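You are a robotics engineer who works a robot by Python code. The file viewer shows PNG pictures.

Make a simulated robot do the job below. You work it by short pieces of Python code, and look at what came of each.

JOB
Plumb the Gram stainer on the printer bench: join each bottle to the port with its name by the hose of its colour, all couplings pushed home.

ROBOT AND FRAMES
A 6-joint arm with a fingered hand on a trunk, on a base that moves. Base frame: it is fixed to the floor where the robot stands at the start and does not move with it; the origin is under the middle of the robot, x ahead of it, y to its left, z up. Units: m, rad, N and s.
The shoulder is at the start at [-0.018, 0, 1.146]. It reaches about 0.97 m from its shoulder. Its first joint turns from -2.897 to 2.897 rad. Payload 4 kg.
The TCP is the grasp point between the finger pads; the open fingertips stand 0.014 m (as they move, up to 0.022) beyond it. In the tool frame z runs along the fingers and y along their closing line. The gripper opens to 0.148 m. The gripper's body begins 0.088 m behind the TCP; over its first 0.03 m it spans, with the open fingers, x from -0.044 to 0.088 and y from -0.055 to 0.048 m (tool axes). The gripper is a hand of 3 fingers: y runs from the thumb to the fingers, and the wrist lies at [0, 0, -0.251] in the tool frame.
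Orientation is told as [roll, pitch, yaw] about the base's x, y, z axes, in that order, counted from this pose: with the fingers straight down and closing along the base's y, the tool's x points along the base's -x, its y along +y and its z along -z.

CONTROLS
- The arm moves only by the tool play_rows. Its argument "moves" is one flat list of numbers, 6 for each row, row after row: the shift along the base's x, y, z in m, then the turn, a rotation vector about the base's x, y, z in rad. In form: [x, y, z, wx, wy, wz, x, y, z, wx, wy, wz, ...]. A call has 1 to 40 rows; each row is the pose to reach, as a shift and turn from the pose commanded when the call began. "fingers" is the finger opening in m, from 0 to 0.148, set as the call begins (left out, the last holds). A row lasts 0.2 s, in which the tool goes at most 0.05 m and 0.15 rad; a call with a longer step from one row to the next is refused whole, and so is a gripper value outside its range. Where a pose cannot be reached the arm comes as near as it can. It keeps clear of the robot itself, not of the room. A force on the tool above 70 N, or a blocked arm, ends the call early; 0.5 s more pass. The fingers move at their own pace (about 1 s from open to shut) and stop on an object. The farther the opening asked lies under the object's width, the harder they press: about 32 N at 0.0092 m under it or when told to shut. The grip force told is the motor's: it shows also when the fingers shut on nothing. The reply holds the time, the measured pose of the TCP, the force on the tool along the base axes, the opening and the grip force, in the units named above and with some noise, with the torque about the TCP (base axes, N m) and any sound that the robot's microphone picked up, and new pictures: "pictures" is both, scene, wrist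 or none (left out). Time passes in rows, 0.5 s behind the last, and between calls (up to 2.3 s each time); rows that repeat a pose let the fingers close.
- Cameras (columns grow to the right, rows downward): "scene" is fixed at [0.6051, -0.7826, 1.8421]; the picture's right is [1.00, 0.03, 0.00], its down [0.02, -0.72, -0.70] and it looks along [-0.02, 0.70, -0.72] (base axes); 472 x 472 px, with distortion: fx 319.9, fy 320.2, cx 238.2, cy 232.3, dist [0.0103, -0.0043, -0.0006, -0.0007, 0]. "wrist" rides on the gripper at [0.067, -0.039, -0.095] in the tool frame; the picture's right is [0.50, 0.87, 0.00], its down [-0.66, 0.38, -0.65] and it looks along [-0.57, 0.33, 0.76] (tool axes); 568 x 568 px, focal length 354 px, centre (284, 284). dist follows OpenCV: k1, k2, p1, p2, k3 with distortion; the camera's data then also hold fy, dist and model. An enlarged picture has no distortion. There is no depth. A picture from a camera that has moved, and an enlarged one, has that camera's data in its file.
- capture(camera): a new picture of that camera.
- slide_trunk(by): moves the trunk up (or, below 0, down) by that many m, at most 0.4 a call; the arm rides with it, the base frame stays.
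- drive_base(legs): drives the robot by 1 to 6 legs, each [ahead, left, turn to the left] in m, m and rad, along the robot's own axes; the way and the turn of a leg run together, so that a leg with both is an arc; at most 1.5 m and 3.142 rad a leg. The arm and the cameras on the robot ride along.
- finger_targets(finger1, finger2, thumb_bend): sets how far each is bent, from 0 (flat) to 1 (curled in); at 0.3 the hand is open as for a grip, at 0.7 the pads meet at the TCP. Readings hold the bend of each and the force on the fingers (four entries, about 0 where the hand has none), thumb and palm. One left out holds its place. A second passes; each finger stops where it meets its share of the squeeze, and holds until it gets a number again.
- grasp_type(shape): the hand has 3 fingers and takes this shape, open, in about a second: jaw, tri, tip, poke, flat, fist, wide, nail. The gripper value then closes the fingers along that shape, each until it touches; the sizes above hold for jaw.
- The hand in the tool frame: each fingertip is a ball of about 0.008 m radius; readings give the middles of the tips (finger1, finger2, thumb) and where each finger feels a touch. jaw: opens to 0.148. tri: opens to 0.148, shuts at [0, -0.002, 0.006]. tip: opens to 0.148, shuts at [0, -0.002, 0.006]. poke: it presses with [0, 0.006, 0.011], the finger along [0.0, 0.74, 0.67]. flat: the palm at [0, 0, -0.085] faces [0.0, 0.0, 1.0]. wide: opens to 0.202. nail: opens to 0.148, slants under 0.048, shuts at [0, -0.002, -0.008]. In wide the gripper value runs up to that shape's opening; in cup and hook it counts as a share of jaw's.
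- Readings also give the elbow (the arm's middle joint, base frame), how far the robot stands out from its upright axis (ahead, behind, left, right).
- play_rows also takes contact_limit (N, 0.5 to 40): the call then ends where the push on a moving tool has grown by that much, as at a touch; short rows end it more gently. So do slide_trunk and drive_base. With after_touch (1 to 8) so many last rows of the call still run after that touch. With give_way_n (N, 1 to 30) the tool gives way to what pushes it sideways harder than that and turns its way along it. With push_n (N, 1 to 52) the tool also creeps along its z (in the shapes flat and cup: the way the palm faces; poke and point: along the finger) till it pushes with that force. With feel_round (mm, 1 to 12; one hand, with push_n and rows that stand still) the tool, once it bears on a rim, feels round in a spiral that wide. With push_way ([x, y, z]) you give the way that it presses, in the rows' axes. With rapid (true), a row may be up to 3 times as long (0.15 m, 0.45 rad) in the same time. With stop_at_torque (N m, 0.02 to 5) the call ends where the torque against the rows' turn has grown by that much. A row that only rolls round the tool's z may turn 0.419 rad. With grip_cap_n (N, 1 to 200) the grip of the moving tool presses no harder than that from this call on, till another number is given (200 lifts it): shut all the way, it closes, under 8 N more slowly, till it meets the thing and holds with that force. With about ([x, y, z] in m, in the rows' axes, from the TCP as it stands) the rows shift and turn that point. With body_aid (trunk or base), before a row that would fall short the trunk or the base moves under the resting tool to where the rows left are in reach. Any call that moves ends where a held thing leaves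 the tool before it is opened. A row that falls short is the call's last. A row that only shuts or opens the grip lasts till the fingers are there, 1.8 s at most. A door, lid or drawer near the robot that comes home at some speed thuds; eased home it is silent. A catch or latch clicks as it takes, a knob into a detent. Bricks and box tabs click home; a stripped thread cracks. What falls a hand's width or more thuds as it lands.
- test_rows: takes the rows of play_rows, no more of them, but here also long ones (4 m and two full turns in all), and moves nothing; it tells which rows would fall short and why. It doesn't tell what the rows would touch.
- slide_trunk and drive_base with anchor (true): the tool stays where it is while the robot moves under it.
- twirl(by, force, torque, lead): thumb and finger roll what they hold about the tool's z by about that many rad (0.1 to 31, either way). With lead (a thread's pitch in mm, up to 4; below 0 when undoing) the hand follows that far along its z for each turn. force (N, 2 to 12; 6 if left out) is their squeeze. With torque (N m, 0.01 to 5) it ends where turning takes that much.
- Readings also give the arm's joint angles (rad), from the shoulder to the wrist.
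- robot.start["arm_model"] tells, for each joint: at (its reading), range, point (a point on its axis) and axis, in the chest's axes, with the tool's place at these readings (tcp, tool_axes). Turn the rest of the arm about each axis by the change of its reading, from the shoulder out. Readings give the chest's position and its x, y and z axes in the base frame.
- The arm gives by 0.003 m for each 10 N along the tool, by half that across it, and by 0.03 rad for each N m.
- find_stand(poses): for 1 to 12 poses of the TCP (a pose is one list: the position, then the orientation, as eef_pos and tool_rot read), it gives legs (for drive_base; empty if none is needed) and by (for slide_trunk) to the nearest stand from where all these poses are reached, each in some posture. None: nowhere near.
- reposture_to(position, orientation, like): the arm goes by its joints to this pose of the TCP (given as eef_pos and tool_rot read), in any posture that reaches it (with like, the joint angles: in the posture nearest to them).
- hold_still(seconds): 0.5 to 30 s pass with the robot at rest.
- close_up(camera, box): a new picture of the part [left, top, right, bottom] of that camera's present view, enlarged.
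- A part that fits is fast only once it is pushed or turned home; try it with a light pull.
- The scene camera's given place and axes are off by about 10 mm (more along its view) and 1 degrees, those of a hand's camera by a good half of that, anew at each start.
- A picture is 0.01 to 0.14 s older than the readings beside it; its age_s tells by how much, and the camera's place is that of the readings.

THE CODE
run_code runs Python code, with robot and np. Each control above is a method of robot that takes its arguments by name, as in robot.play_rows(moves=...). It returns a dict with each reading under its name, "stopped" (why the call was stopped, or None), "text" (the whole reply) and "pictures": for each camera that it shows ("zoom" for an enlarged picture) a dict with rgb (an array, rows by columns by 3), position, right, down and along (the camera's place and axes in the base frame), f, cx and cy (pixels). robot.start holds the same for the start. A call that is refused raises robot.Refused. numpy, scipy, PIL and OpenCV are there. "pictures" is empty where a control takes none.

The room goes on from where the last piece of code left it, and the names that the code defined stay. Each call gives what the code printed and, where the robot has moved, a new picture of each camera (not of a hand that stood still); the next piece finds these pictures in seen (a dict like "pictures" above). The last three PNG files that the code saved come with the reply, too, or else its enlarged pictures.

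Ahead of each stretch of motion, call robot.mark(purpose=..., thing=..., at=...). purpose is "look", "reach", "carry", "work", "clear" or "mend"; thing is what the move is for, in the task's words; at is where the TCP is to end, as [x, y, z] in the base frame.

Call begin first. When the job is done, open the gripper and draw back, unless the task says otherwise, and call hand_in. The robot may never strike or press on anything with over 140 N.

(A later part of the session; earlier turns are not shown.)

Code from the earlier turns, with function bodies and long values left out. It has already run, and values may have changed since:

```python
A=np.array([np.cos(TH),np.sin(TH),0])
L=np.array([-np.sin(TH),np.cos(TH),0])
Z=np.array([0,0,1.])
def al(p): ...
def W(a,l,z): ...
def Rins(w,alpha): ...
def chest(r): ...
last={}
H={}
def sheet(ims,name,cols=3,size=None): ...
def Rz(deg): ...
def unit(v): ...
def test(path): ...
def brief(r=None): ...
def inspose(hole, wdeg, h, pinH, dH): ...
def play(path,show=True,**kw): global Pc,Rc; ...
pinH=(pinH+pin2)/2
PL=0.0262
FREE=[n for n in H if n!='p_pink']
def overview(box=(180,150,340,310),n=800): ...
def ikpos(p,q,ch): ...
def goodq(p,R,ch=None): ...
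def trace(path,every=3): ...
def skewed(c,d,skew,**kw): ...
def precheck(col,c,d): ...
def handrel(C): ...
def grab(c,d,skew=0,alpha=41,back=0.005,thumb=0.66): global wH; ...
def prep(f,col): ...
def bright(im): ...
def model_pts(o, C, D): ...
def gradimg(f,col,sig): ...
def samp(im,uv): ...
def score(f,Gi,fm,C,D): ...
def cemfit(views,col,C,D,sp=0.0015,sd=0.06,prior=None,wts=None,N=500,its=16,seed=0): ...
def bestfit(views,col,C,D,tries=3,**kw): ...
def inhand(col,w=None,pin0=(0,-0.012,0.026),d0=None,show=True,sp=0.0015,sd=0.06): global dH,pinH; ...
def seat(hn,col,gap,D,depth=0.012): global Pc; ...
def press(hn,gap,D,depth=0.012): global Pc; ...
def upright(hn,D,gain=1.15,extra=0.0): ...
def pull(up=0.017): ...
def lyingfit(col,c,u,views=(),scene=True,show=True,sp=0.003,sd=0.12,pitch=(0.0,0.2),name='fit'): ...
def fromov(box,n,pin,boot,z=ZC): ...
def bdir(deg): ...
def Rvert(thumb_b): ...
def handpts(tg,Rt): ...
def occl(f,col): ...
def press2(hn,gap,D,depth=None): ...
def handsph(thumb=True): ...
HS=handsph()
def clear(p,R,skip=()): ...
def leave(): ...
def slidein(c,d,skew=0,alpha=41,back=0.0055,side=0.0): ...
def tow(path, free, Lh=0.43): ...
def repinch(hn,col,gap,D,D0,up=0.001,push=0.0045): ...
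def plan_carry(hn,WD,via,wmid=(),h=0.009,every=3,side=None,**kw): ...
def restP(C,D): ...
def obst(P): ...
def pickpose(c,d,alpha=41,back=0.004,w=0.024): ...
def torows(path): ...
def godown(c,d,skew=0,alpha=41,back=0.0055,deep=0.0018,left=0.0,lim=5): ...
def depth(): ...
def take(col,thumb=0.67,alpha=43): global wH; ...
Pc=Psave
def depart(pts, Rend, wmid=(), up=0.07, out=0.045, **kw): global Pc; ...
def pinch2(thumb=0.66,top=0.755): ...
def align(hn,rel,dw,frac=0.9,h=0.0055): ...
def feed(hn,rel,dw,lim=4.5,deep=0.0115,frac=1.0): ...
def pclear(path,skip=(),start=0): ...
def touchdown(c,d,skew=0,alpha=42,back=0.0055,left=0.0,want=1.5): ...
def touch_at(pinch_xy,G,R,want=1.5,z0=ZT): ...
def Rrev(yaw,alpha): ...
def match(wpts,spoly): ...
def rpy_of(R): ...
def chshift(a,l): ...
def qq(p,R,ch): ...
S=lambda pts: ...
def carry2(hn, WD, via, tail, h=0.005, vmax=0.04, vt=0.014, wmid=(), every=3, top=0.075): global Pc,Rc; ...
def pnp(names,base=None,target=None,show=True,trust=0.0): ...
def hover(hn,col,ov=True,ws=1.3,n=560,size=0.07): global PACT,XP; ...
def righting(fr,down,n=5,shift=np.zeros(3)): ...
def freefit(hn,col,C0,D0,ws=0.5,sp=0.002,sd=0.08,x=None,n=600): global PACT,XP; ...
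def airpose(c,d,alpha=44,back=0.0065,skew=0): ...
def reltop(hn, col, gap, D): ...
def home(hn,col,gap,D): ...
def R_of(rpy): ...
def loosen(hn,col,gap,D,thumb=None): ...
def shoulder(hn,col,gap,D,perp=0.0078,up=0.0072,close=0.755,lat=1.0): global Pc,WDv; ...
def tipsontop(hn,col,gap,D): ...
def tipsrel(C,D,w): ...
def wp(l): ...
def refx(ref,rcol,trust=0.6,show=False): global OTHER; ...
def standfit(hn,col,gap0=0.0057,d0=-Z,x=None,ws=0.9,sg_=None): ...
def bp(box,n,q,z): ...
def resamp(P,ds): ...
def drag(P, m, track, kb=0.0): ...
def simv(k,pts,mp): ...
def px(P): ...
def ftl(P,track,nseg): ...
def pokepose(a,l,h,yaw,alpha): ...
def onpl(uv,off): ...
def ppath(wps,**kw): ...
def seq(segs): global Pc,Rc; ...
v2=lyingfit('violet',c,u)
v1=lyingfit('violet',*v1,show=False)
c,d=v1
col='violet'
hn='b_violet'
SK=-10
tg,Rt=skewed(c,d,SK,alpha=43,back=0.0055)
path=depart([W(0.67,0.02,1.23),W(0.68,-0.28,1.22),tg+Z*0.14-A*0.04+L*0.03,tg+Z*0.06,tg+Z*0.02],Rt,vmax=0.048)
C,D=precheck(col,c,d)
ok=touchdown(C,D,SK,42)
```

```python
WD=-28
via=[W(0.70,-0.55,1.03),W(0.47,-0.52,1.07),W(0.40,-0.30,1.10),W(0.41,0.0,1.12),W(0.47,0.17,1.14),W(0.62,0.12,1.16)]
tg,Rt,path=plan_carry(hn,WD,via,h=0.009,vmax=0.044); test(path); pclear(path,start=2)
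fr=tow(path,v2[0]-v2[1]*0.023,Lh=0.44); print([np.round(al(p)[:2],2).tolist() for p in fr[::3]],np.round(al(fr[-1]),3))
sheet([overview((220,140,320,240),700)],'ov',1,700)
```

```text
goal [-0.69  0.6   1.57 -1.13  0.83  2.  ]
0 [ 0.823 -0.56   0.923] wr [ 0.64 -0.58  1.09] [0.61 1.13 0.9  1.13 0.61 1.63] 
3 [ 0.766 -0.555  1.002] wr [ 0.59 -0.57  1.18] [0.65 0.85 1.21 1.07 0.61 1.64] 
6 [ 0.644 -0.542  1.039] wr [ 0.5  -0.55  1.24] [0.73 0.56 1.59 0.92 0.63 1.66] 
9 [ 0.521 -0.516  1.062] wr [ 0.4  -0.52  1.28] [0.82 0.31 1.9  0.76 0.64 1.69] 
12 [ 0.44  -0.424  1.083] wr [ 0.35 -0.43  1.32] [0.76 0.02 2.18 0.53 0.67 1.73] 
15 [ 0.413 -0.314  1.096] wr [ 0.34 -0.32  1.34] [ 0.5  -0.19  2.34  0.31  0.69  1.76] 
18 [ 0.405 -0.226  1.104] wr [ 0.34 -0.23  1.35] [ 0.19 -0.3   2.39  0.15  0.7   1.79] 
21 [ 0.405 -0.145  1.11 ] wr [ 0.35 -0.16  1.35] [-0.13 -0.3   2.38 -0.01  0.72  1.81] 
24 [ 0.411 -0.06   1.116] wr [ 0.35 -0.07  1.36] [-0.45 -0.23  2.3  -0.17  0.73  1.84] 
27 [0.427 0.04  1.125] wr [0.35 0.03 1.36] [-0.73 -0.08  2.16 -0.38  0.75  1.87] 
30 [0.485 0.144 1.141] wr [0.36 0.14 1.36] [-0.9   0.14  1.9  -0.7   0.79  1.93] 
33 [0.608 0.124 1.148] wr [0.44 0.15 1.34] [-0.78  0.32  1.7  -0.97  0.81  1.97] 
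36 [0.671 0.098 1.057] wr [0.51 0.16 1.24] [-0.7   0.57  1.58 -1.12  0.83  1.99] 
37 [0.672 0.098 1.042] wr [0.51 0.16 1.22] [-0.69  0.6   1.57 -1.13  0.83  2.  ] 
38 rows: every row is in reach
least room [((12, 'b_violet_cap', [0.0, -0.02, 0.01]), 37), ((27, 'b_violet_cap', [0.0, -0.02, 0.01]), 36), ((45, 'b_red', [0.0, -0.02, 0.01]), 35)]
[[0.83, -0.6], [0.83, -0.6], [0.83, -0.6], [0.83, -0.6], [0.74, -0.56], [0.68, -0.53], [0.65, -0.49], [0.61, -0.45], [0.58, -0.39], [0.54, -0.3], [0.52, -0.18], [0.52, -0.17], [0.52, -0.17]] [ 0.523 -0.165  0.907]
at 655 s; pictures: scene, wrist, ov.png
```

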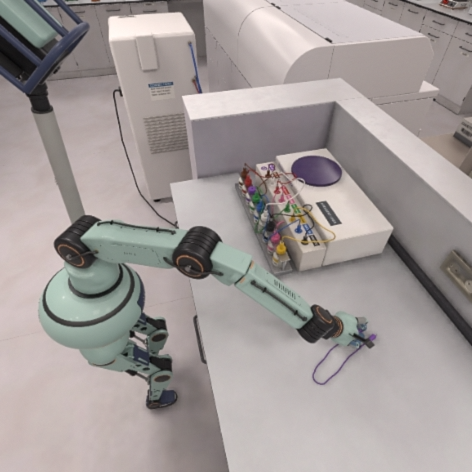

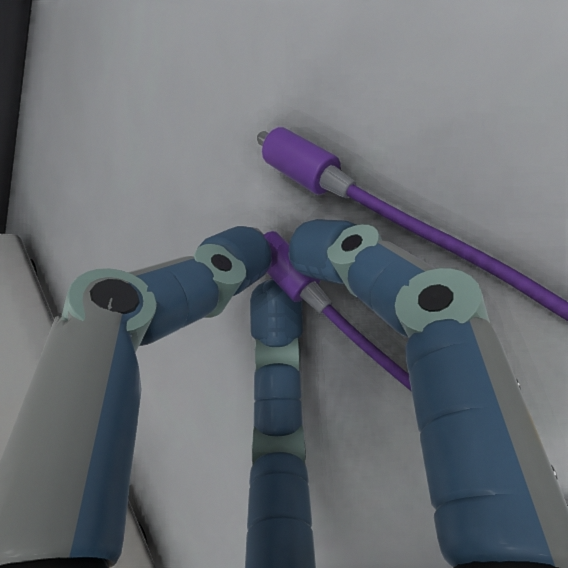

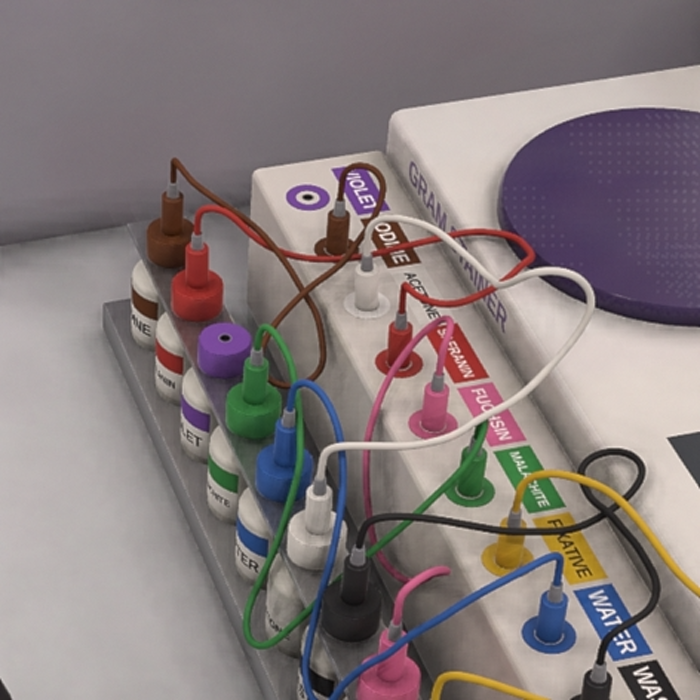

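```python
robot.mark(purpose='carry',thing='violet hose coupling to the violet bottle',at=[float(v) for v in tg])
r=play(path); brief()
OTHER=['red','brown','green']; MAN=[]
rel,dw=hover(hn,col); depth()
```

```text
t 663.4 stop None pos [0.6129 0.2911 1.0412] al [0.6716 0.0968 1.0412] rpy [0.758, 0.087, -1.762] F [0.7, -0.3, -0.1] w 0.0071 gf 5.9
 bend [0.67, 0.67, 0.67] ff [5.4, 5.3, 0.1, 0.0, 0.1, 0.0] tq [-0.01, -0.01, -0.05] 
 tips(grip) [[0.0122, 0.0052, 0.0065], [-0.0118, 0.005, 0.0067], [-0.0003, -0.0131, 0.0069]]
 touch(grip) [[0.0075, 0.0051, 0.0068], [-0.0075, 0.0055, 0.0064], None]
in hand: pin [-0.0015 -0.013   0.0254] d [-0.055  -0.7343  0.6766] alpha 47.3 scores [46.7, 46.7, 46.7] spread 0.0
pnp [('b_violet', 12, [0.1, 0.3])] prior [-0.8  0.8  0.6] shift [-0.9  0.5  0.8] res 0.3
wrist only: pin-hole mm [-0.6 -0.  11.3] lean [ 3.5 -2.6] actual-cmd [ 0.3 -0.9 -0.3]
both views: pin-hole mm [-0.8  0.2 11.5] lean [ 3.3 -2.4] [87.7, 87.7]
tips above the axis (mm) [1.6 1.6] from the rear [6.  7.6]
at 664 s; pictures: scene, wrist, fit.png
```

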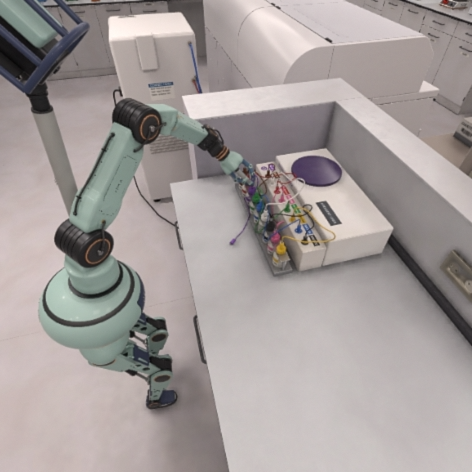

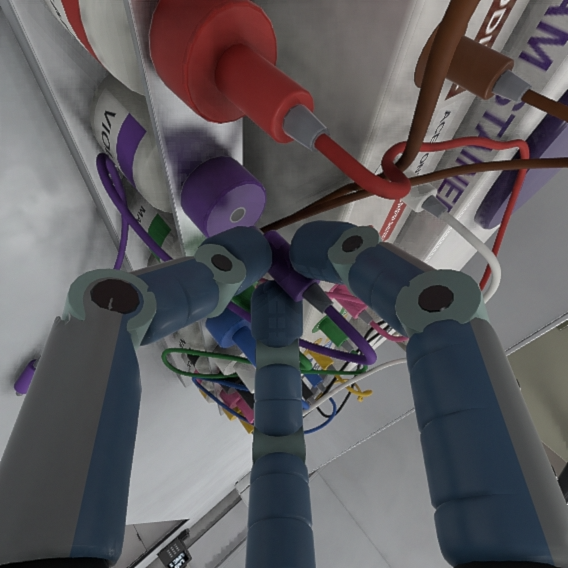

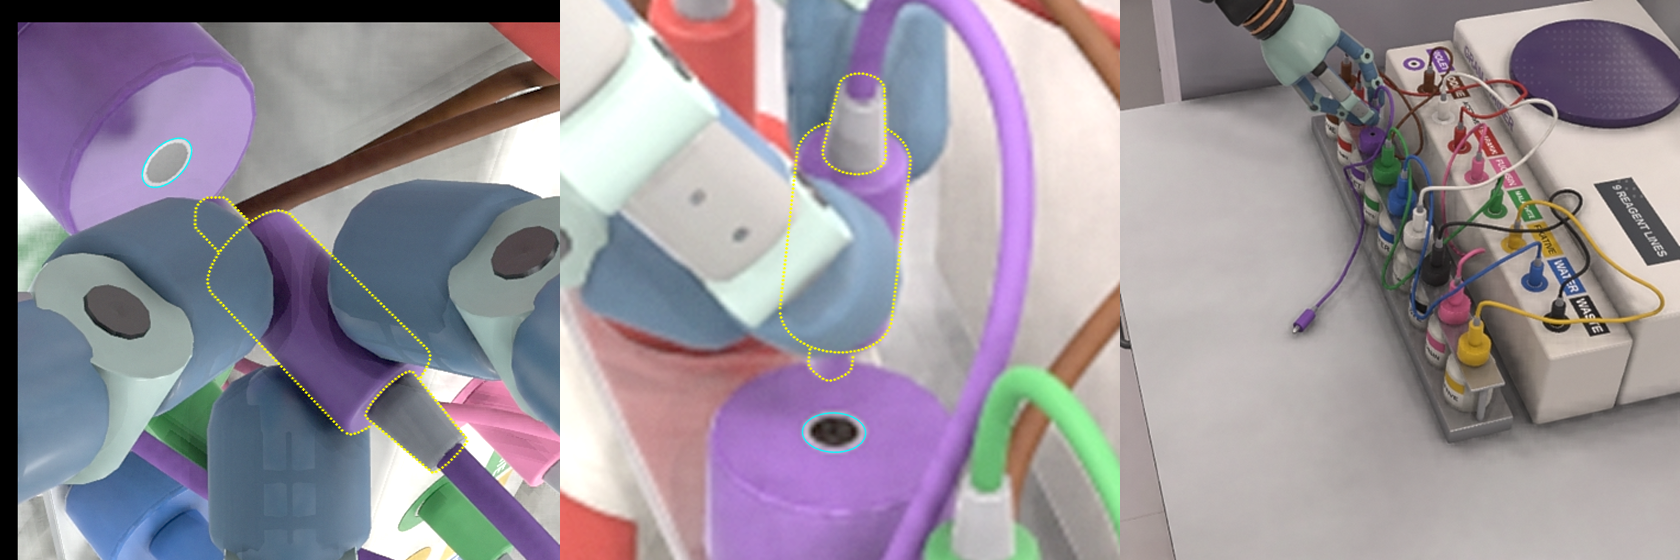

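```python
REF=('b_red','red')
robot.mark(purpose='work',thing='violet coupling into the violet bottle',at=[float(v) for v in Pc-Z*0.014])
base=feed(hn,rel,dw,frac=0.8,lim=6.8); brief()
gap,D=standfit(hn,col,0.005)
```

```text
fed: ball centre 4.3 mm below the mouth F [-0.2, -0.6, 1.3] ff [4.9, 5.3, 0.0, 0.0, 0.0, 0.1] stop stopped in row 11: the force on the tool changed b None
 bend [0.67, 0.67, 0.67] ff [4.9, 5.3, 0.0, 0.0, 0.0, 0.1] tq [-0.04, 0.01, -0.01] 
 tips(grip) [[0.0128, 0.0062, 0.0069], [-0.0125, 0.0066, 0.0058], [-0.0003, -0.0131, 0.0069]]
 touch(grip) [[0.0072, 0.006, 0.0066], [-0.0071, 0.006, 0.006], None]
  ["stopped in row 11: the force on the tool changed by as much as was asked; the commanded pose now lies on the row's line, as far along as the tool got"]
ref b_red shift [-1.2  0.9  2. ] prior [-0.1  0.1  0.7] [42.5, 42.5]
gap 5.3 mm lean deg (x,y) [3.6 0.1] axis off [ 0.4 -0.3 -0. ] scores [69.1, 69.0] actual-cmd [-1.   0.7  0.8]
at 666 s; pictures: scene, wrist, fit.png
```

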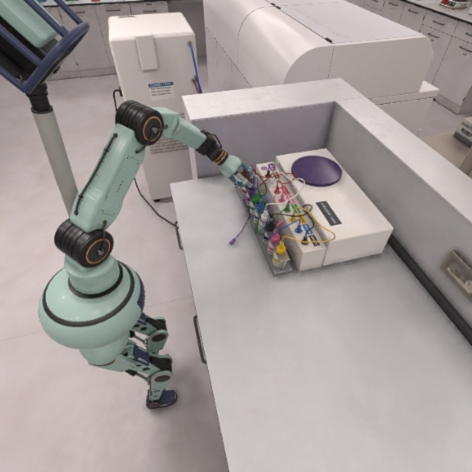

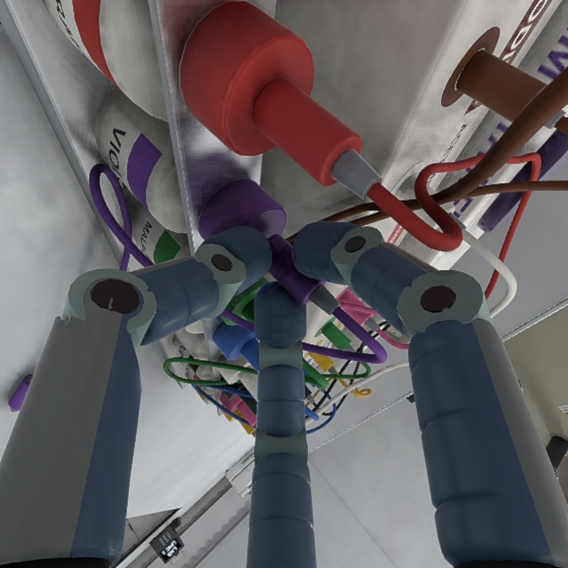

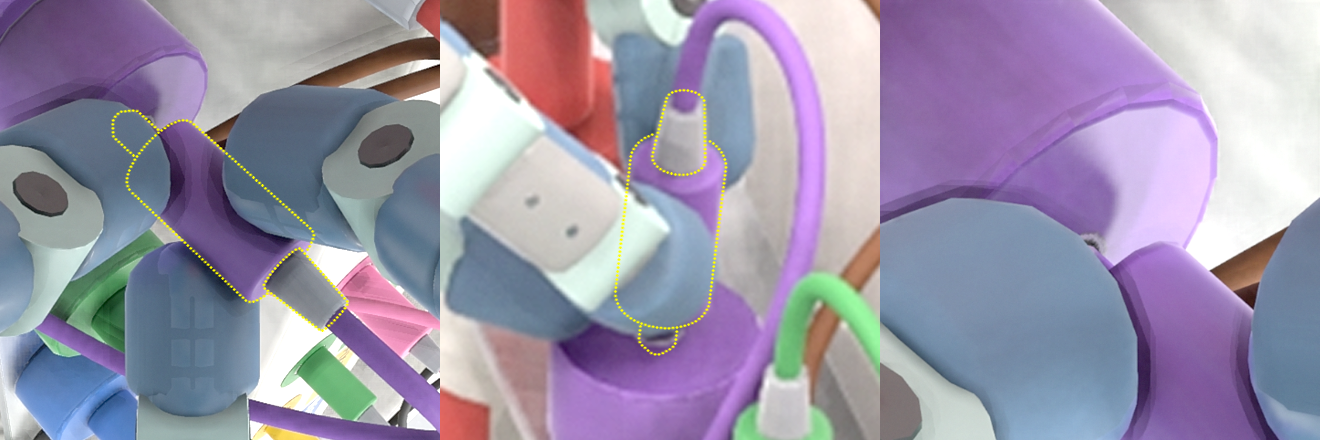

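```python
good,gap,D=loosen(hn,col,gap,D); print(good)
if good and np.linalg.norm(D[:2])<0.13:
    robot.mark(purpose='work',thing='press the violet coupling home in the violet bottle',at=[float(v) for v in H[hn]+Z*0.03])
    ok,gap,D=home(hn,col,gap,D); print(ok,FREE)
```

```text
loose: F [0.6, 0.8, -0.7] ff [0.0, 0.0, 0.0, 0.0, 0.0, 0.0]
ref b_red shift [-0.9  0.9  1.8] prior [-0.3  0.1  0.9] [41.4, 41.4]
gap 5.3 mm lean deg (x,y) [3.3 0.7] axis off [ 0.7 -0.4 -0. ] scores [73.5, 73.5] actual-cmd [-0.4  0.8  0.3]
True
top seen off by [ 0.9 -0.5 -0.1] lean [3.8 0.3] [47.0, 47.0]
move [-3.9  0.2 14.9]
on the shoulder: F [0.2, 0.0, 4.0] ff [6.0, 5.9] [[0.0096, 0.0035, 0.0043], [-0.0095, 0.003, 0.0044]]
ref b_red shift [-0.9  1.2  1.9] prior [-0.8  1.2  0.3] [34.8, 34.8]
gap 5.0 mm lean deg (x,y) [ 4.  -2.7] axis off [-0.6 -0.2  0. ] scores [48.6, 48.5] actual-cmd [ 0.4 -0.7  1.4]
OFF [ 0.0004 -0.0008  0.0067]
pressed: F [1.1, -0.6, 17.1] ff [10.6, 11.6] heard snap None
True
pull: F [2.4, 0.3, 0.1] ff [3.3, 3.1] None
True ['p_violet']
at 672 s; pictures: scene, wrist, fit.png, home.png
```

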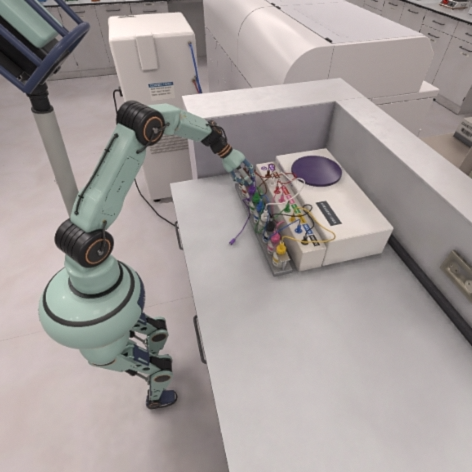

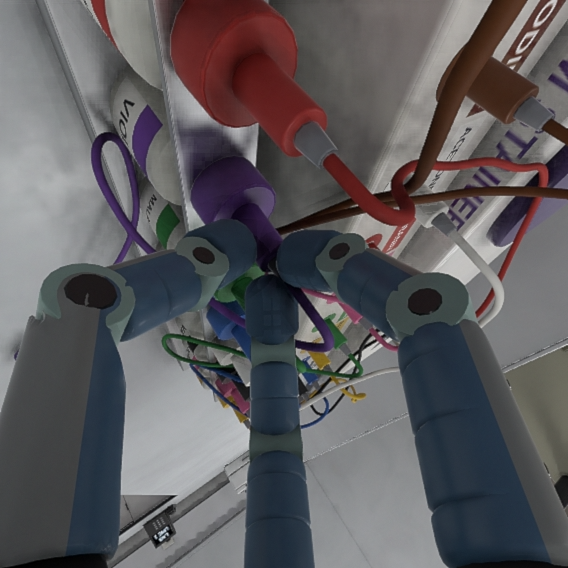

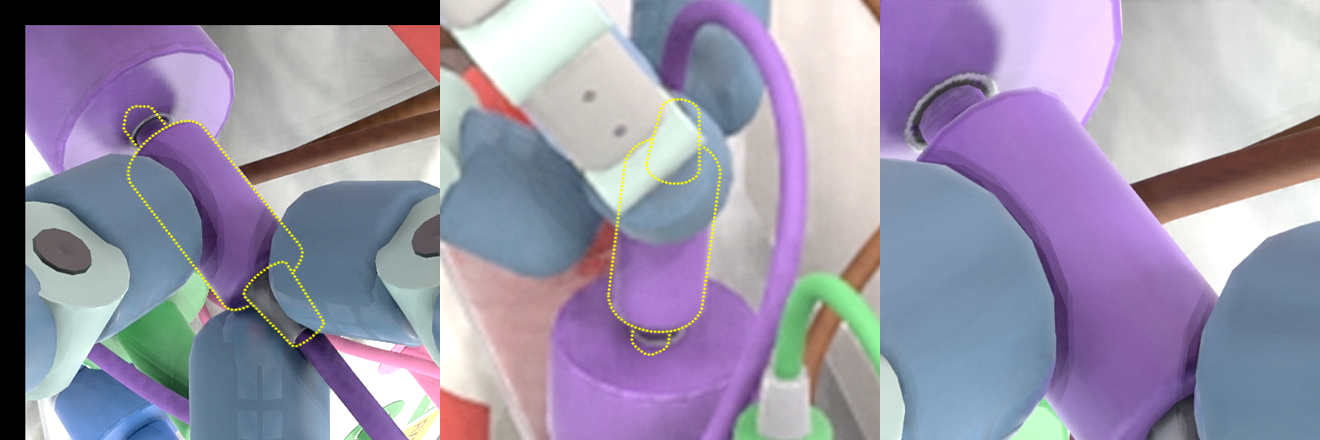

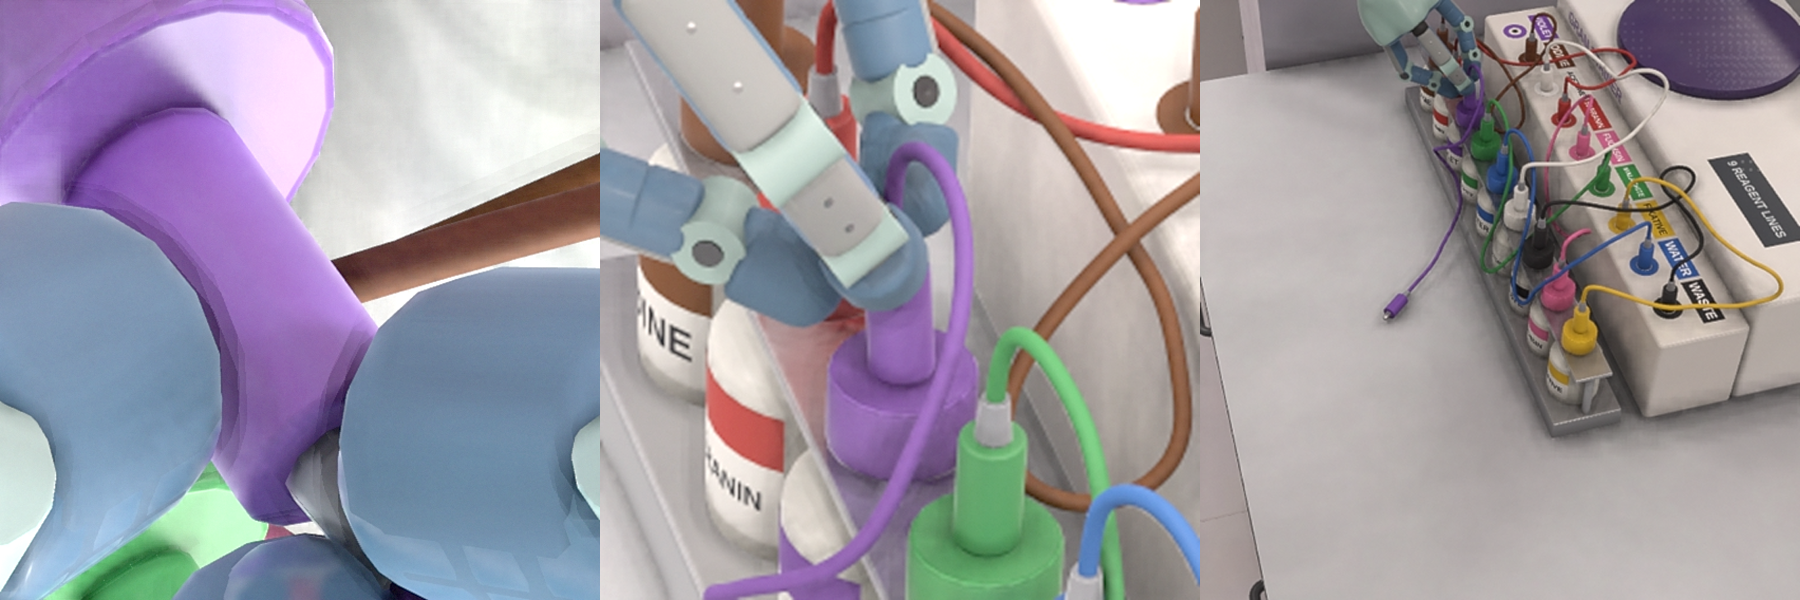

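```python
c,u=fromov((180,160,340,320),600,(185,320),(212,290)); v2=lyingfit('violet',c,u); c,d=v2
print('heading',np.degrees(np.arctan2(d@L,d@A)))
for alpha in (43,47):
  for sk in (0,12,20,25,30):
    tg,Rt=skewed(c,d,sk,alpha=alpha,back=0.0055); print(alpha,sk,np.round(al(tg-0.251*Rt[:,2]),2),clear(tg,Rt),qq(tg,Rt,chest(last)))
sheet([overview((210,175,290,255),900)],'ov',1,900)
```

```text
violet c [0.5474 0.0749 0.9066] al [ 0.545  -0.0903  0.9066] yaw -120.2 pitch -0.7 scores [44.6, 44.6, 44.6] spread 0.0
heading -137.39226269014338
43 0 [0.69 0.04 1.09] [(-10, 'b_green', [0.0, 0.03, -0.21]), (1, 'b_blue', [-0.02, 0.0, -0.18]), (5, 'b_blue_cap', [-0.01, 0.01, -0.15])] [-0.35, 1.01, 1.13, -0.31, 1.69, -0.28]
43 12 [0.66 0.06 1.09] [(1, 'b_green', [-0.02, 0.02, -0.21]), (3, 'b_violet', [0.0, 0.0, -0.25]), (10, 'base', [-0.06, 0.03, -0.04])] [-0.41, 0.97, 1.23, -0.42, 1.61, -0.37]
43 20 [0.64 0.08 1.09] [(9, 'b_violet', [0.0, 0.0, -0.25]), (11, 'base', [-0.06, 0.03, -0.04]), (18, 'b_green', [0.0, 0.0, -0.25])] [-0.44, 0.94, 1.31, -0.5, 1.54, -0.42]
43 25 [0.62 0.08 1.09] [(13, 'base', [-0.06, 0.03, -0.04]), (17, 'b_violet', [0.0, 0.0, -0.25]), (28, 'plate', [-0.06, 0.03, -0.04])] [-0.46, 0.92, 1.36, -0.55, 1.49, -0.45]
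43 30 [0.61 0.09 1.09] [(16, 'base', [-0.06, 0.03, -0.04]), (28, 'b_violet', [0.0, 0.0, -0.25]), (30, 'plate', [-0.06, 0.03, -0.04])] [-0.48, 0.89, 1.41, -0.59, 1.45, -0.47]
47 0 [0.68 0.03 1.1 ] [(4, 'b_green', [0.0, 0.03, -0.21]), (6, 'b_blue', [-0.01, 0.01, -0.18]), (11, 'base', [-0.06, 0.03, -0.04])] [-0.34, 0.96, 1.21, -0.3, 1.6, -0.28]
47 12 [0.65 0.05 1.1 ] [(11, 'base', [-0.06, 0.03, -0.04]), (13, 'b_green', [0.0, 0.0, -0.25]), (20, 'b_violet', [0.0, 0.0, -0.25])] [-0.4, 0.92, 1.29, -0.4, 1.52, -0.37]
47 20 [0.63 0.07 1.1 ] [(13, 'base', [-0.06, 0.03, -0.04]), (25, 'b_violet', [0.0, 0.0, -0.25]), (25, 'b_green', [0.0, 0.0, -0.25])] [-0.43, 0.89, 1.37, -0.48, 1.46, -0.42]
47 25 [0.62 0.07 1.1 ] [(14, 'base', [-0.06, 0.03, -0.04]), (28, 'plate', [-0.06, 0.03, -0.04]), (31, 'b_violet', [0.0, 0.0, -0.25])] [-0.45, 0.87, 1.41, -0.52, 1.42, -0.45]
47 30 [0.6  0.08 1.1 ] [(17, 'base', [-0.06, 0.03, -0.04]), (31, 'plate', [-0.06, 0.03, -0.04]), (40, 'b_violet', [0.0, 0.0, -0.25])] [-0.46, 0.85, 1.46, -0.57, 1.37, -0.48]
at 672 s; pictures: fit.png, ov.png
```

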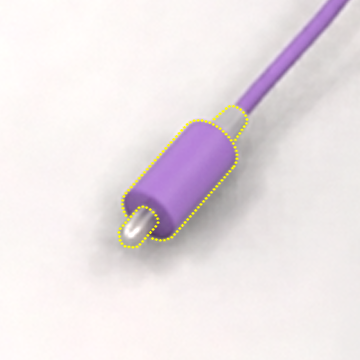

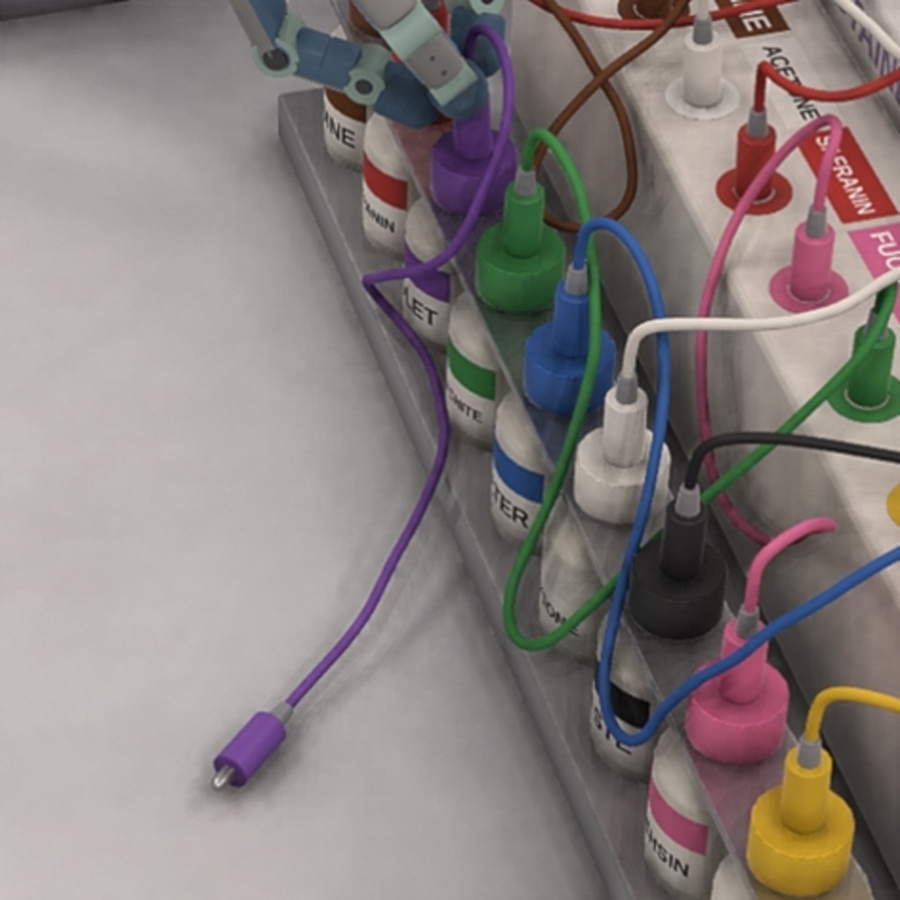

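```python
SK=25; hn='p_violet'
tg,Rt=skewed(c,d,SK,alpha=45,back=0.0055); print(clear(tg,Rt))
path=depart([W(0.56,0.06,1.15),W(0.50,-0.06,1.10),tg+Z*0.07-A*0.03,tg+Z*0.035-A*0.005,tg+Z*0.018],Rt,vmax=0.04)
trace(path,2); test(path); pclear(path,start=2)
for wd_ in (-18,-24,-30):
    for dx in (0.05,0.18):
        dd=unit([dx,-0.74,0.66]); t_,R_=inspose(H[hn],wd_,0.0,np.array([dx*0.025,-0.013,0.0255]),dd); print(wd_,dx,qq(t_,R_,chest(last)),qq(t_+Z*0.08,R_,chest(last)),clear(t_,R_))
sheet([overview((210,175,290,255),300)],'ov',1,300)
```

```text
[(14, 'base', [-0.06, 0.03, -0.04]), (24, 'b_violet', [0.0, 0.0, -0.25]), (28, 'plate', [-0.06, 0.03, -0.04])]
0 [0.663 0.105 1.051] wr [0.52 0.18 1.24] [-0.7   0.61  1.48 -0.96  0.92  1.77] 
2 [0.632 0.121 1.111] wr [0.49 0.2  1.3 ] [-0.77  0.51  1.47 -0.89  1.03  1.72] 
4 [0.624 0.122 1.125] wr [0.49 0.2  1.32] [-0.78  0.5   1.45 -0.86  1.08  1.49] 
6 [0.609 0.113 1.139] wr [0.48 0.2  1.34] [-0.79  0.46  1.45 -0.81  1.14  1.2 ] 
8 [0.588 0.093 1.146] wr [0.47 0.18 1.35] [-0.78  0.42  1.49 -0.76  1.2   0.92] 
10 [0.565 0.062 1.144] wr [0.47 0.17 1.35] [-0.76  0.38  1.56 -0.72  1.25  0.66] 
12 [0.541 0.02  1.133] wr [0.47 0.14 1.34] [-0.73  0.34  1.64 -0.68  1.3   0.42] 
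14 [ 0.517 -0.027  1.11 ] wr [0.48 0.11 1.32] [-0.66  0.34  1.71 -0.64  1.34  0.2 ] 
16 [ 0.507 -0.063  1.073] wr [0.51 0.09 1.27] [-0.59  0.42  1.72 -0.61  1.39 -0.01] 
18 [ 0.517 -0.082  1.012] wr [0.56 0.09 1.2 ] [-0.52  0.61  1.62 -0.57  1.43 -0.22] 
20 [ 0.545 -0.088  0.951] wr [0.61 0.08 1.13] [-0.46  0.82  1.43 -0.53  1.48 -0.45] 
21 [ 0.55  -0.088  0.938] wr [0.62 0.08 1.11] [-0.45  0.86  1.39 -0.53  1.48 -0.46] 
22 rows: every row is in reach
least room [((23, 'base', [-0.06, 0.03, -0.04]), 21), ((33, 'plate', [-0.06, 0.03, -0.04]), 20), ((50, 'plate', [-0.06, 0.03, -0.04]), 19)]
-18 0.05 [-0.74, 0.97, 0.88, -1.0, 1.01, 1.5] [-0.75, 0.91, 0.77, -0.93, 1.12, 1.35] [(0, 'machine', [0.0, -0.03, 0.0]), (3, 'b_brown', [0.0, -0.06, -0.04]), (12, 'b_brown_cap', [0.0, -0.06, -0.04])]
-18 0.18 [-0.76, 1.06, 0.71, -0.98, 1.16, 1.34] [-0.77, 1.02, 0.55, -0.92, 1.28, 1.18] [(0, 'b_brown', [0.0, -0.06, -0.04]), (1, 'machine', [0.0, -0.03, 0.0]), (12, 'b_brown_cap', [0.0, -0.06, -0.04])]
-24 0.05 [-0.76, 1.06, 0.7, -0.96, 1.15, 1.5] [-0.77, 1.03, 0.54, -0.91, 1.28, 1.33] [(0, 'machine', [0.0, -0.03, 0.0]), (12, 'b_brown', [0.0, -0.06, -0.04]), (15, 'b_brown_cap', [0.0, -0.06, -0.04])]
-24 0.18 [-0.77, 1.23, 0.37, -0.94, 1.34, 1.27] None [(1, 'machine', [0.0, -0.03, 0.0]), (4, 'wall', [0.0, 0.0, -0.25]), (9, 'b_brown', [0.0, -0.06, -0.04])]
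-30 0.05 [-0.77, 1.23, 0.36, -0.92, 1.34, 1.42] None [(0, 'machine', [0.0, -0.03, 0.0]), (6, 'wall', [0.0, 0.0, -0.25]), (20, 'b_brown_cap', [0.0, -0.06, -0.04])]
-30 0.18 None None [(-13, 'wall', [0.0, 0.0, -0.25]), (1, 'machine', [0.0, -0.03, 0.0]), (18, 'b_brown', [0.0, -0.06, -0.04])]
at 672 s; pictures: scene, wrist, ov.png
```

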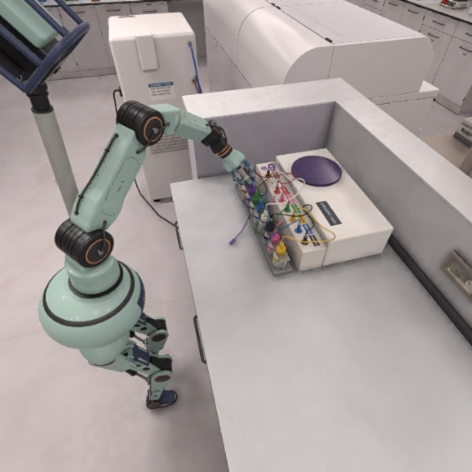

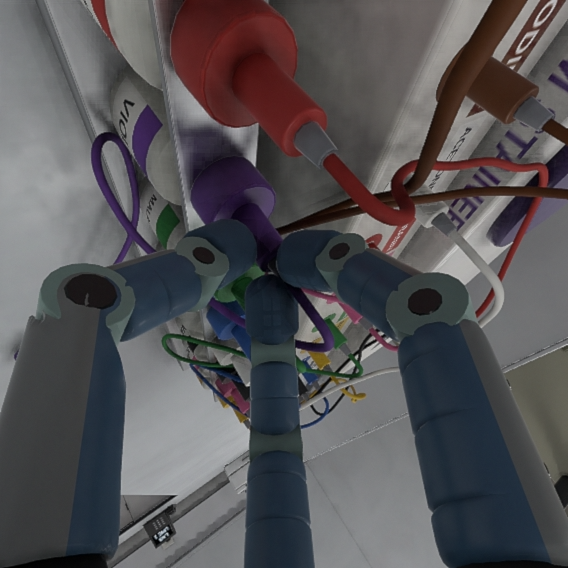

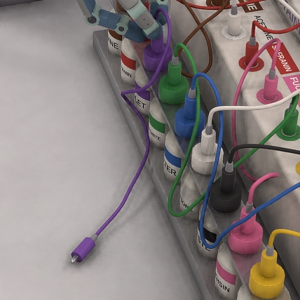

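```python
SK=21
tg,Rt=skewed(c,d,SK,alpha=45,back=0.0055); print(clear(tg,Rt),HS[HS[:,2]<-0.17])
path=depart([W(0.56,0.06,1.15),W(0.50,-0.06,1.10),tg+Z*0.07-A*0.03,tg+Z*0.035-A*0.005,tg+Z*0.018],Rt,vmax=0.04)
test(path); m=pclear(path,start=2)
if m>15:
    robot.mark(purpose='reach',thing='free coupling of the violet hose',at=[float(v) for v in tg])
    r=play(path,fingers=0.024); OTHER=[]
    C,D=precheck(col,c,d)
```

```text
[(12, 'base', [-0.06, 0.03, -0.04]), (18, 'b_violet', [0.0, 0.0, -0.25]), (23, 'b_green', [0.0, 0.0, -0.25])] [[ 0.02    0.     -0.18    0.014 ]
 [ 0.0141  0.0141 -0.18    0.014 ]
 [ 0.      0.02   -0.18    0.014 ]
 [-0.0141  0.0141 -0.18    0.014 ]
 [-0.02    0.     -0.18    0.014 ]
 [-0.0141 -0.0141 -0.18    0.014 ]
 [-0.     -0.02   -0.18    0.014 ]
 [ 0.0141 -0.0141 -0.18    0.014 ]
 [ 0.026   0.     -0.21    0.014 ]
 [ 0.0184  0.0184 -0.21    0.014 ]
 [ 0.      0.026  -0.21    0.014 ]
 [-0.0184  0.0184 -0.21    0.014 ]
 [-0.026   0.     -0.21    0.014 ]
 [-0.0184 -0.0184 -0.21    0.014 ]
 [-0.     -0.026  -0.21    0.014 ]
 [ 0.0184 -0.0184 -0.21    0.014 ]
 [ 0.      0.     -0.251   0.056 ]]
22 rows: every row is in reach
least room [((22, 'base', [-0.06, 0.03, -0.04]), 21), ((31, 'plate', [-0.06, 0.03, -0.04]), 20), ((48, 'plate', [-0.06, 0.03, -0.04]), 19)]
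t 677.9 stop None pos [0.5535 0.0769 0.9378] al [ 0.5515 -0.0902  0.9378] rpy [-0.796, -0.003, -0.159] F [-0.1, -0.6, 0.0] w 0.0233 gf 0.1
violet c [0.5476 0.0751 0.9068] al [ 0.5453 -0.0902  0.9068] yaw -120.5 pitch 0.1 scores [72.5, 69.7, 69.7] spread 0.6
at 678 s; pictures: scene, wrist, fit.png
```

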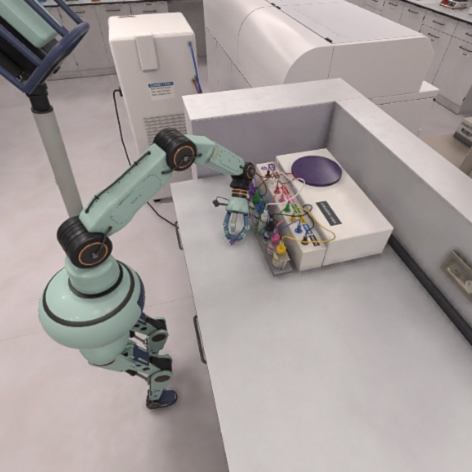

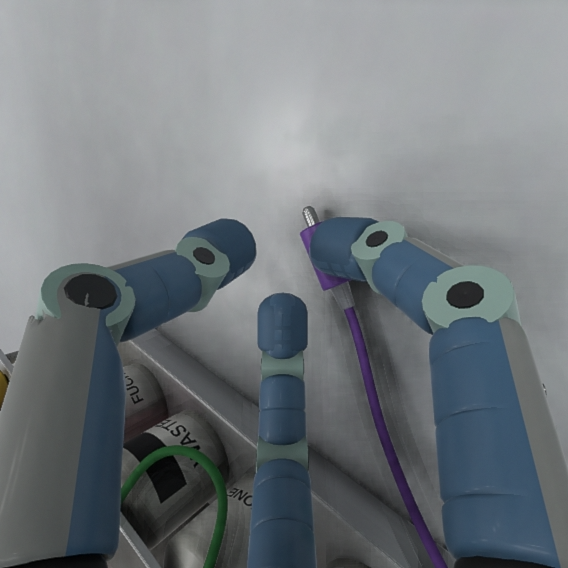

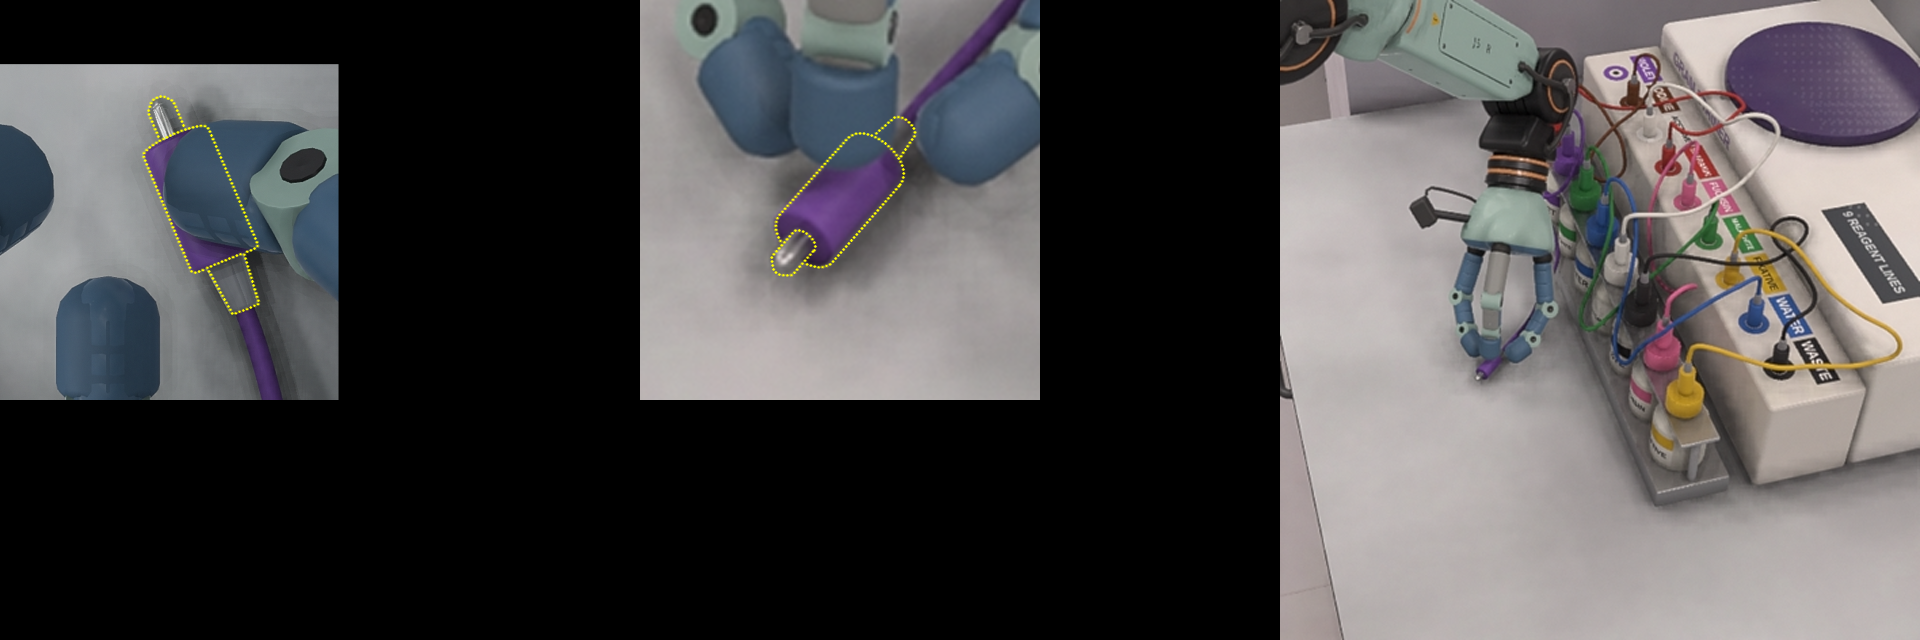

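```python
ok=touchdown(C,D,SK,44.5,back=0.006); print(ok,last['width'],last['fingertips'])
if ok: print(take(col,thumb=0.672,alpha=44))
```

```text
cmd-cam [-2.9  1.1  2.8] cmd-eef [-2.7  1.9  0.2]
down by [ -2.9   0.8 -19.7]
t 679.5 stop None pos [0.5496 0.0807 0.9185] al [ 0.5489 -0.0854  0.9185] rpy [-0.796, -0.002, -0.167] F [0.4, 0.5, 3.1] w 0.0233 gf 0.1
 ff [1.2, 1.9, 0.0, 0.0, 0.1, 0.0] left [0. 0. 0.]
True 0.0233 [[0.0169, 0.0075, 0.0062], [-0.0171, 0.0094, 0.0048], [-0.0005, -0.02, 0.0058]]
step 1 [4.5, 6.8] [0.016, -0.0105]
t 681.5 stop None pos [0.55   0.0794 0.9164] al [ 0.5489 -0.0868  0.9164] rpy [-0.796, -0.002, -0.167] F [-0.4, 0.5, -0.2] w 0.0066 gf 5.2
 bend [0.67, 0.67, 0.67] ff [5.1, 5.2, 0.1, 0.0, 0.1, 0.0] tq [0.0, 0.0, 0.01] 
 tips(grip) [[0.0129, 0.0032, 0.005], [-0.0121, 0.0039, 0.0084], [0.0002, -0.0143, 0.0057]]
 touch(grip) [[0.0086, 0.0039, 0.0088], [-0.007, 0.0055, 0.007], None]
  ['mean force: [0.7, 0.0, 1.19]']
in hand: pin [ 0.0062 -0.0122  0.0279] d [ 0.2121 -0.6543  0.7259] alpha 42.0 scores [37.1, 37.1, 37.1] spread 0.0
tips above the axis (mm) [3.9 1.1] from the rear [7.7 4.4]
True
at 682 s; pictures: scene, wrist, fit.png
```

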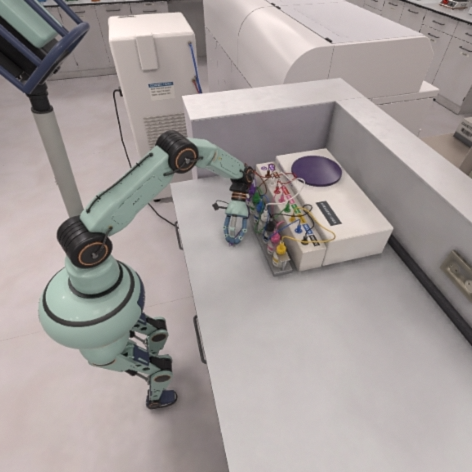

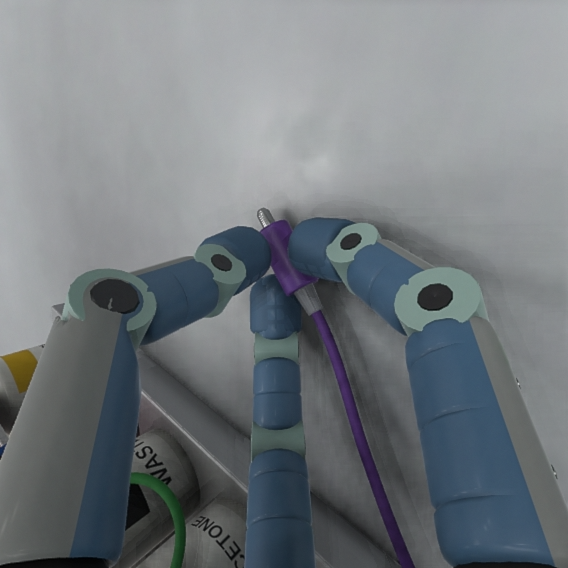

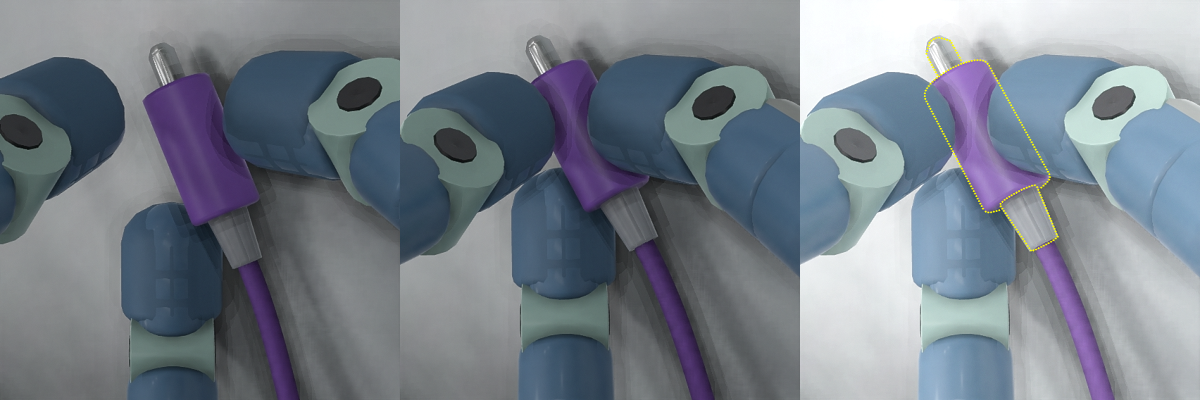

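```python
ch=chest(last)
for dx in (0.21,0.125):
    dd=unit([dx,-0.72,0.68])
    for wd_ in (-26,-23,-20,15,22,30):
        t_,R_=inspose(H[hn],wd_,-0.003,pinH,dd); print(dx,wd_,qq(t_,R_,ch),clear(t_,R_,skip=('machine',)))
for wd_ in (-26,-23,-20):
    wd=Rz(wd_)@-A; t_=H[hn]+Z*(PL+0.0072-0.004)+wd*0.0078; R_=Rins(wd,40); print('press',wd_,qq(t_,R_,ch),clear(t_,R_))
print(al(H['b_brown']),al(H['b_red']),al(H['p_brown']))
sheet([overview((225,140,305,220),900)],'ov',1,900)
```

```text
0.21 -26 None [(-5, 'wall', [0.0, 0.0, -0.25]), (11, 'b_brown', [0.0, -0.06, -0.04]), (16, 'b_brown_cap', [0.0, -0.06, -0.04])]
0.21 -23 [-0.77, 1.3, 0.21, -0.9, 1.41, 1.16] [(4, 'wall', [0.0, 0.0, -0.25]), (7, 'b_brown', [0.0, -0.06, -0.04]), (14, 'b_brown_cap', [0.0, -0.06, -0.04])]
0.21 -20 [-0.76, 1.14, 0.53, -0.93, 1.27, 1.25] [(3, 'b_brown', [0.0, -0.06, -0.04]), (12, 'wall', [0.0, 0.0, -0.25]), (13, 'b_brown_cap', [0.0, -0.06, -0.04])]
0.21 15 [-0.65, 0.76, 1.29, -1.13, 0.53, 1.16] [(8, 'b_red', [0.0, -0.06, -0.04]), (15, 'b_red_cap', [0.0, -0.06, -0.04]), (15, 'b_brown', [0.0, -0.06, -0.06])]
0.21 22 [-0.62, 0.72, 1.35, -1.14, 0.4, 1.08] [(-1, 'b_red', [0.0, -0.06, -0.06]), (13, 'b_red_cap', [0.0, -0.06, -0.04]), (19, 'p_brown', [-0.03, 0.02, -0.01])]
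0.21 30 [-0.58, 0.7, 1.4, -1.06, 0.26, 0.89] [(-6, 'b_red', [0.0, -0.06, -0.06]), (13, 'b_red_cap', [0.0, -0.06, -0.04]), (21, 'p_brown', [-0.03, 0.02, -0.01])]
0.125 -26 [-0.76, 1.19, 0.42, -0.9, 1.32, 1.33] [(10, 'wall', [0.0, 0.0, -0.25]), (11, 'b_brown', [0.0, -0.06, -0.04]), (15, 'b_brown_cap', [0.0, -0.06, -0.04])]
0.125 -23 [-0.76, 1.1, 0.6, -0.92, 1.23, 1.37] [(6, 'b_brown', [0.0, -0.06, -0.04]), (14, 'b_brown_cap', [0.0, -0.06, -0.04]), (19, 'wall', [0.0, 0.0, -0.25])]
0.125 -20 [-0.75, 1.05, 0.72, -0.94, 1.15, 1.38] [(2, 'b_brown', [0.0, -0.06, -0.04]), (13, 'b_brown_cap', [0.0, -0.06, -0.04]), (19, 'p_brown', [-0.03, 0.02, -0.0])]
0.125 15 [-0.63, 0.73, 1.32, -1.1, 0.45, 1.18] [(7, 'b_red', [0.0, -0.06, -0.06]), (14, 'p_brown', [-0.03, 0.02, -0.01]), (14, 'b_red_cap', [0.0, -0.06, -0.04])]
0.125 22 [-0.59, 0.71, 1.37, -1.05, 0.33, 1.04] [(-2, 'b_red', [0.0, -0.06, -0.06]), (13, 'b_red_cap', [0.0, -0.06, -0.04]), (15, 'p_brown', [-0.03, 0.02, -0.01])]
0.125 30 [-0.55, 0.69, 1.4, -0.82, 0.2, 0.7] [(-5, 'b_red', [0.0, -0.06, -0.06]), (13, 'b_red_cap', [0.0, -0.06, -0.04]), (17, 'p_brown', [-0.03, 0.02, -0.01])]
press -26 [-0.72, 1.1, 0.53, -0.76, 1.21, 1.37] [(2, 'machine', [0.0, -0.03, 0.0]), (15, 'b_brown', [0.0, -0.06, -0.04]), (16, 'p_brown', [-0.03, 0.02, -0.01])]
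press -23 [-0.71, 1.04, 0.65, -0.77, 1.13, 1.37] [(2, 'machine', [0.0, -0.03, 0.0]), (11, 'b_brown', [0.0, -0.06, -0.04]), (15, 'p_brown', [-0.03, 0.02, -0.01])]
press -20 [-0.71, 1.0, 0.74, -0.78, 1.07, 1.35] [(2, 'machine', [0.0, -0.03, 0.0]), (7, 'b_brown', [0.0, -0.06, -0.04]), (14, 'p_brown', [-0.03, 0.02, -0.01])]
[0.6795 0.2081 1.0026] [0.6795 0.1511 1.0026] [0.7665 0.1442 1.0155]
at 682 s; pictures: ov.png
```

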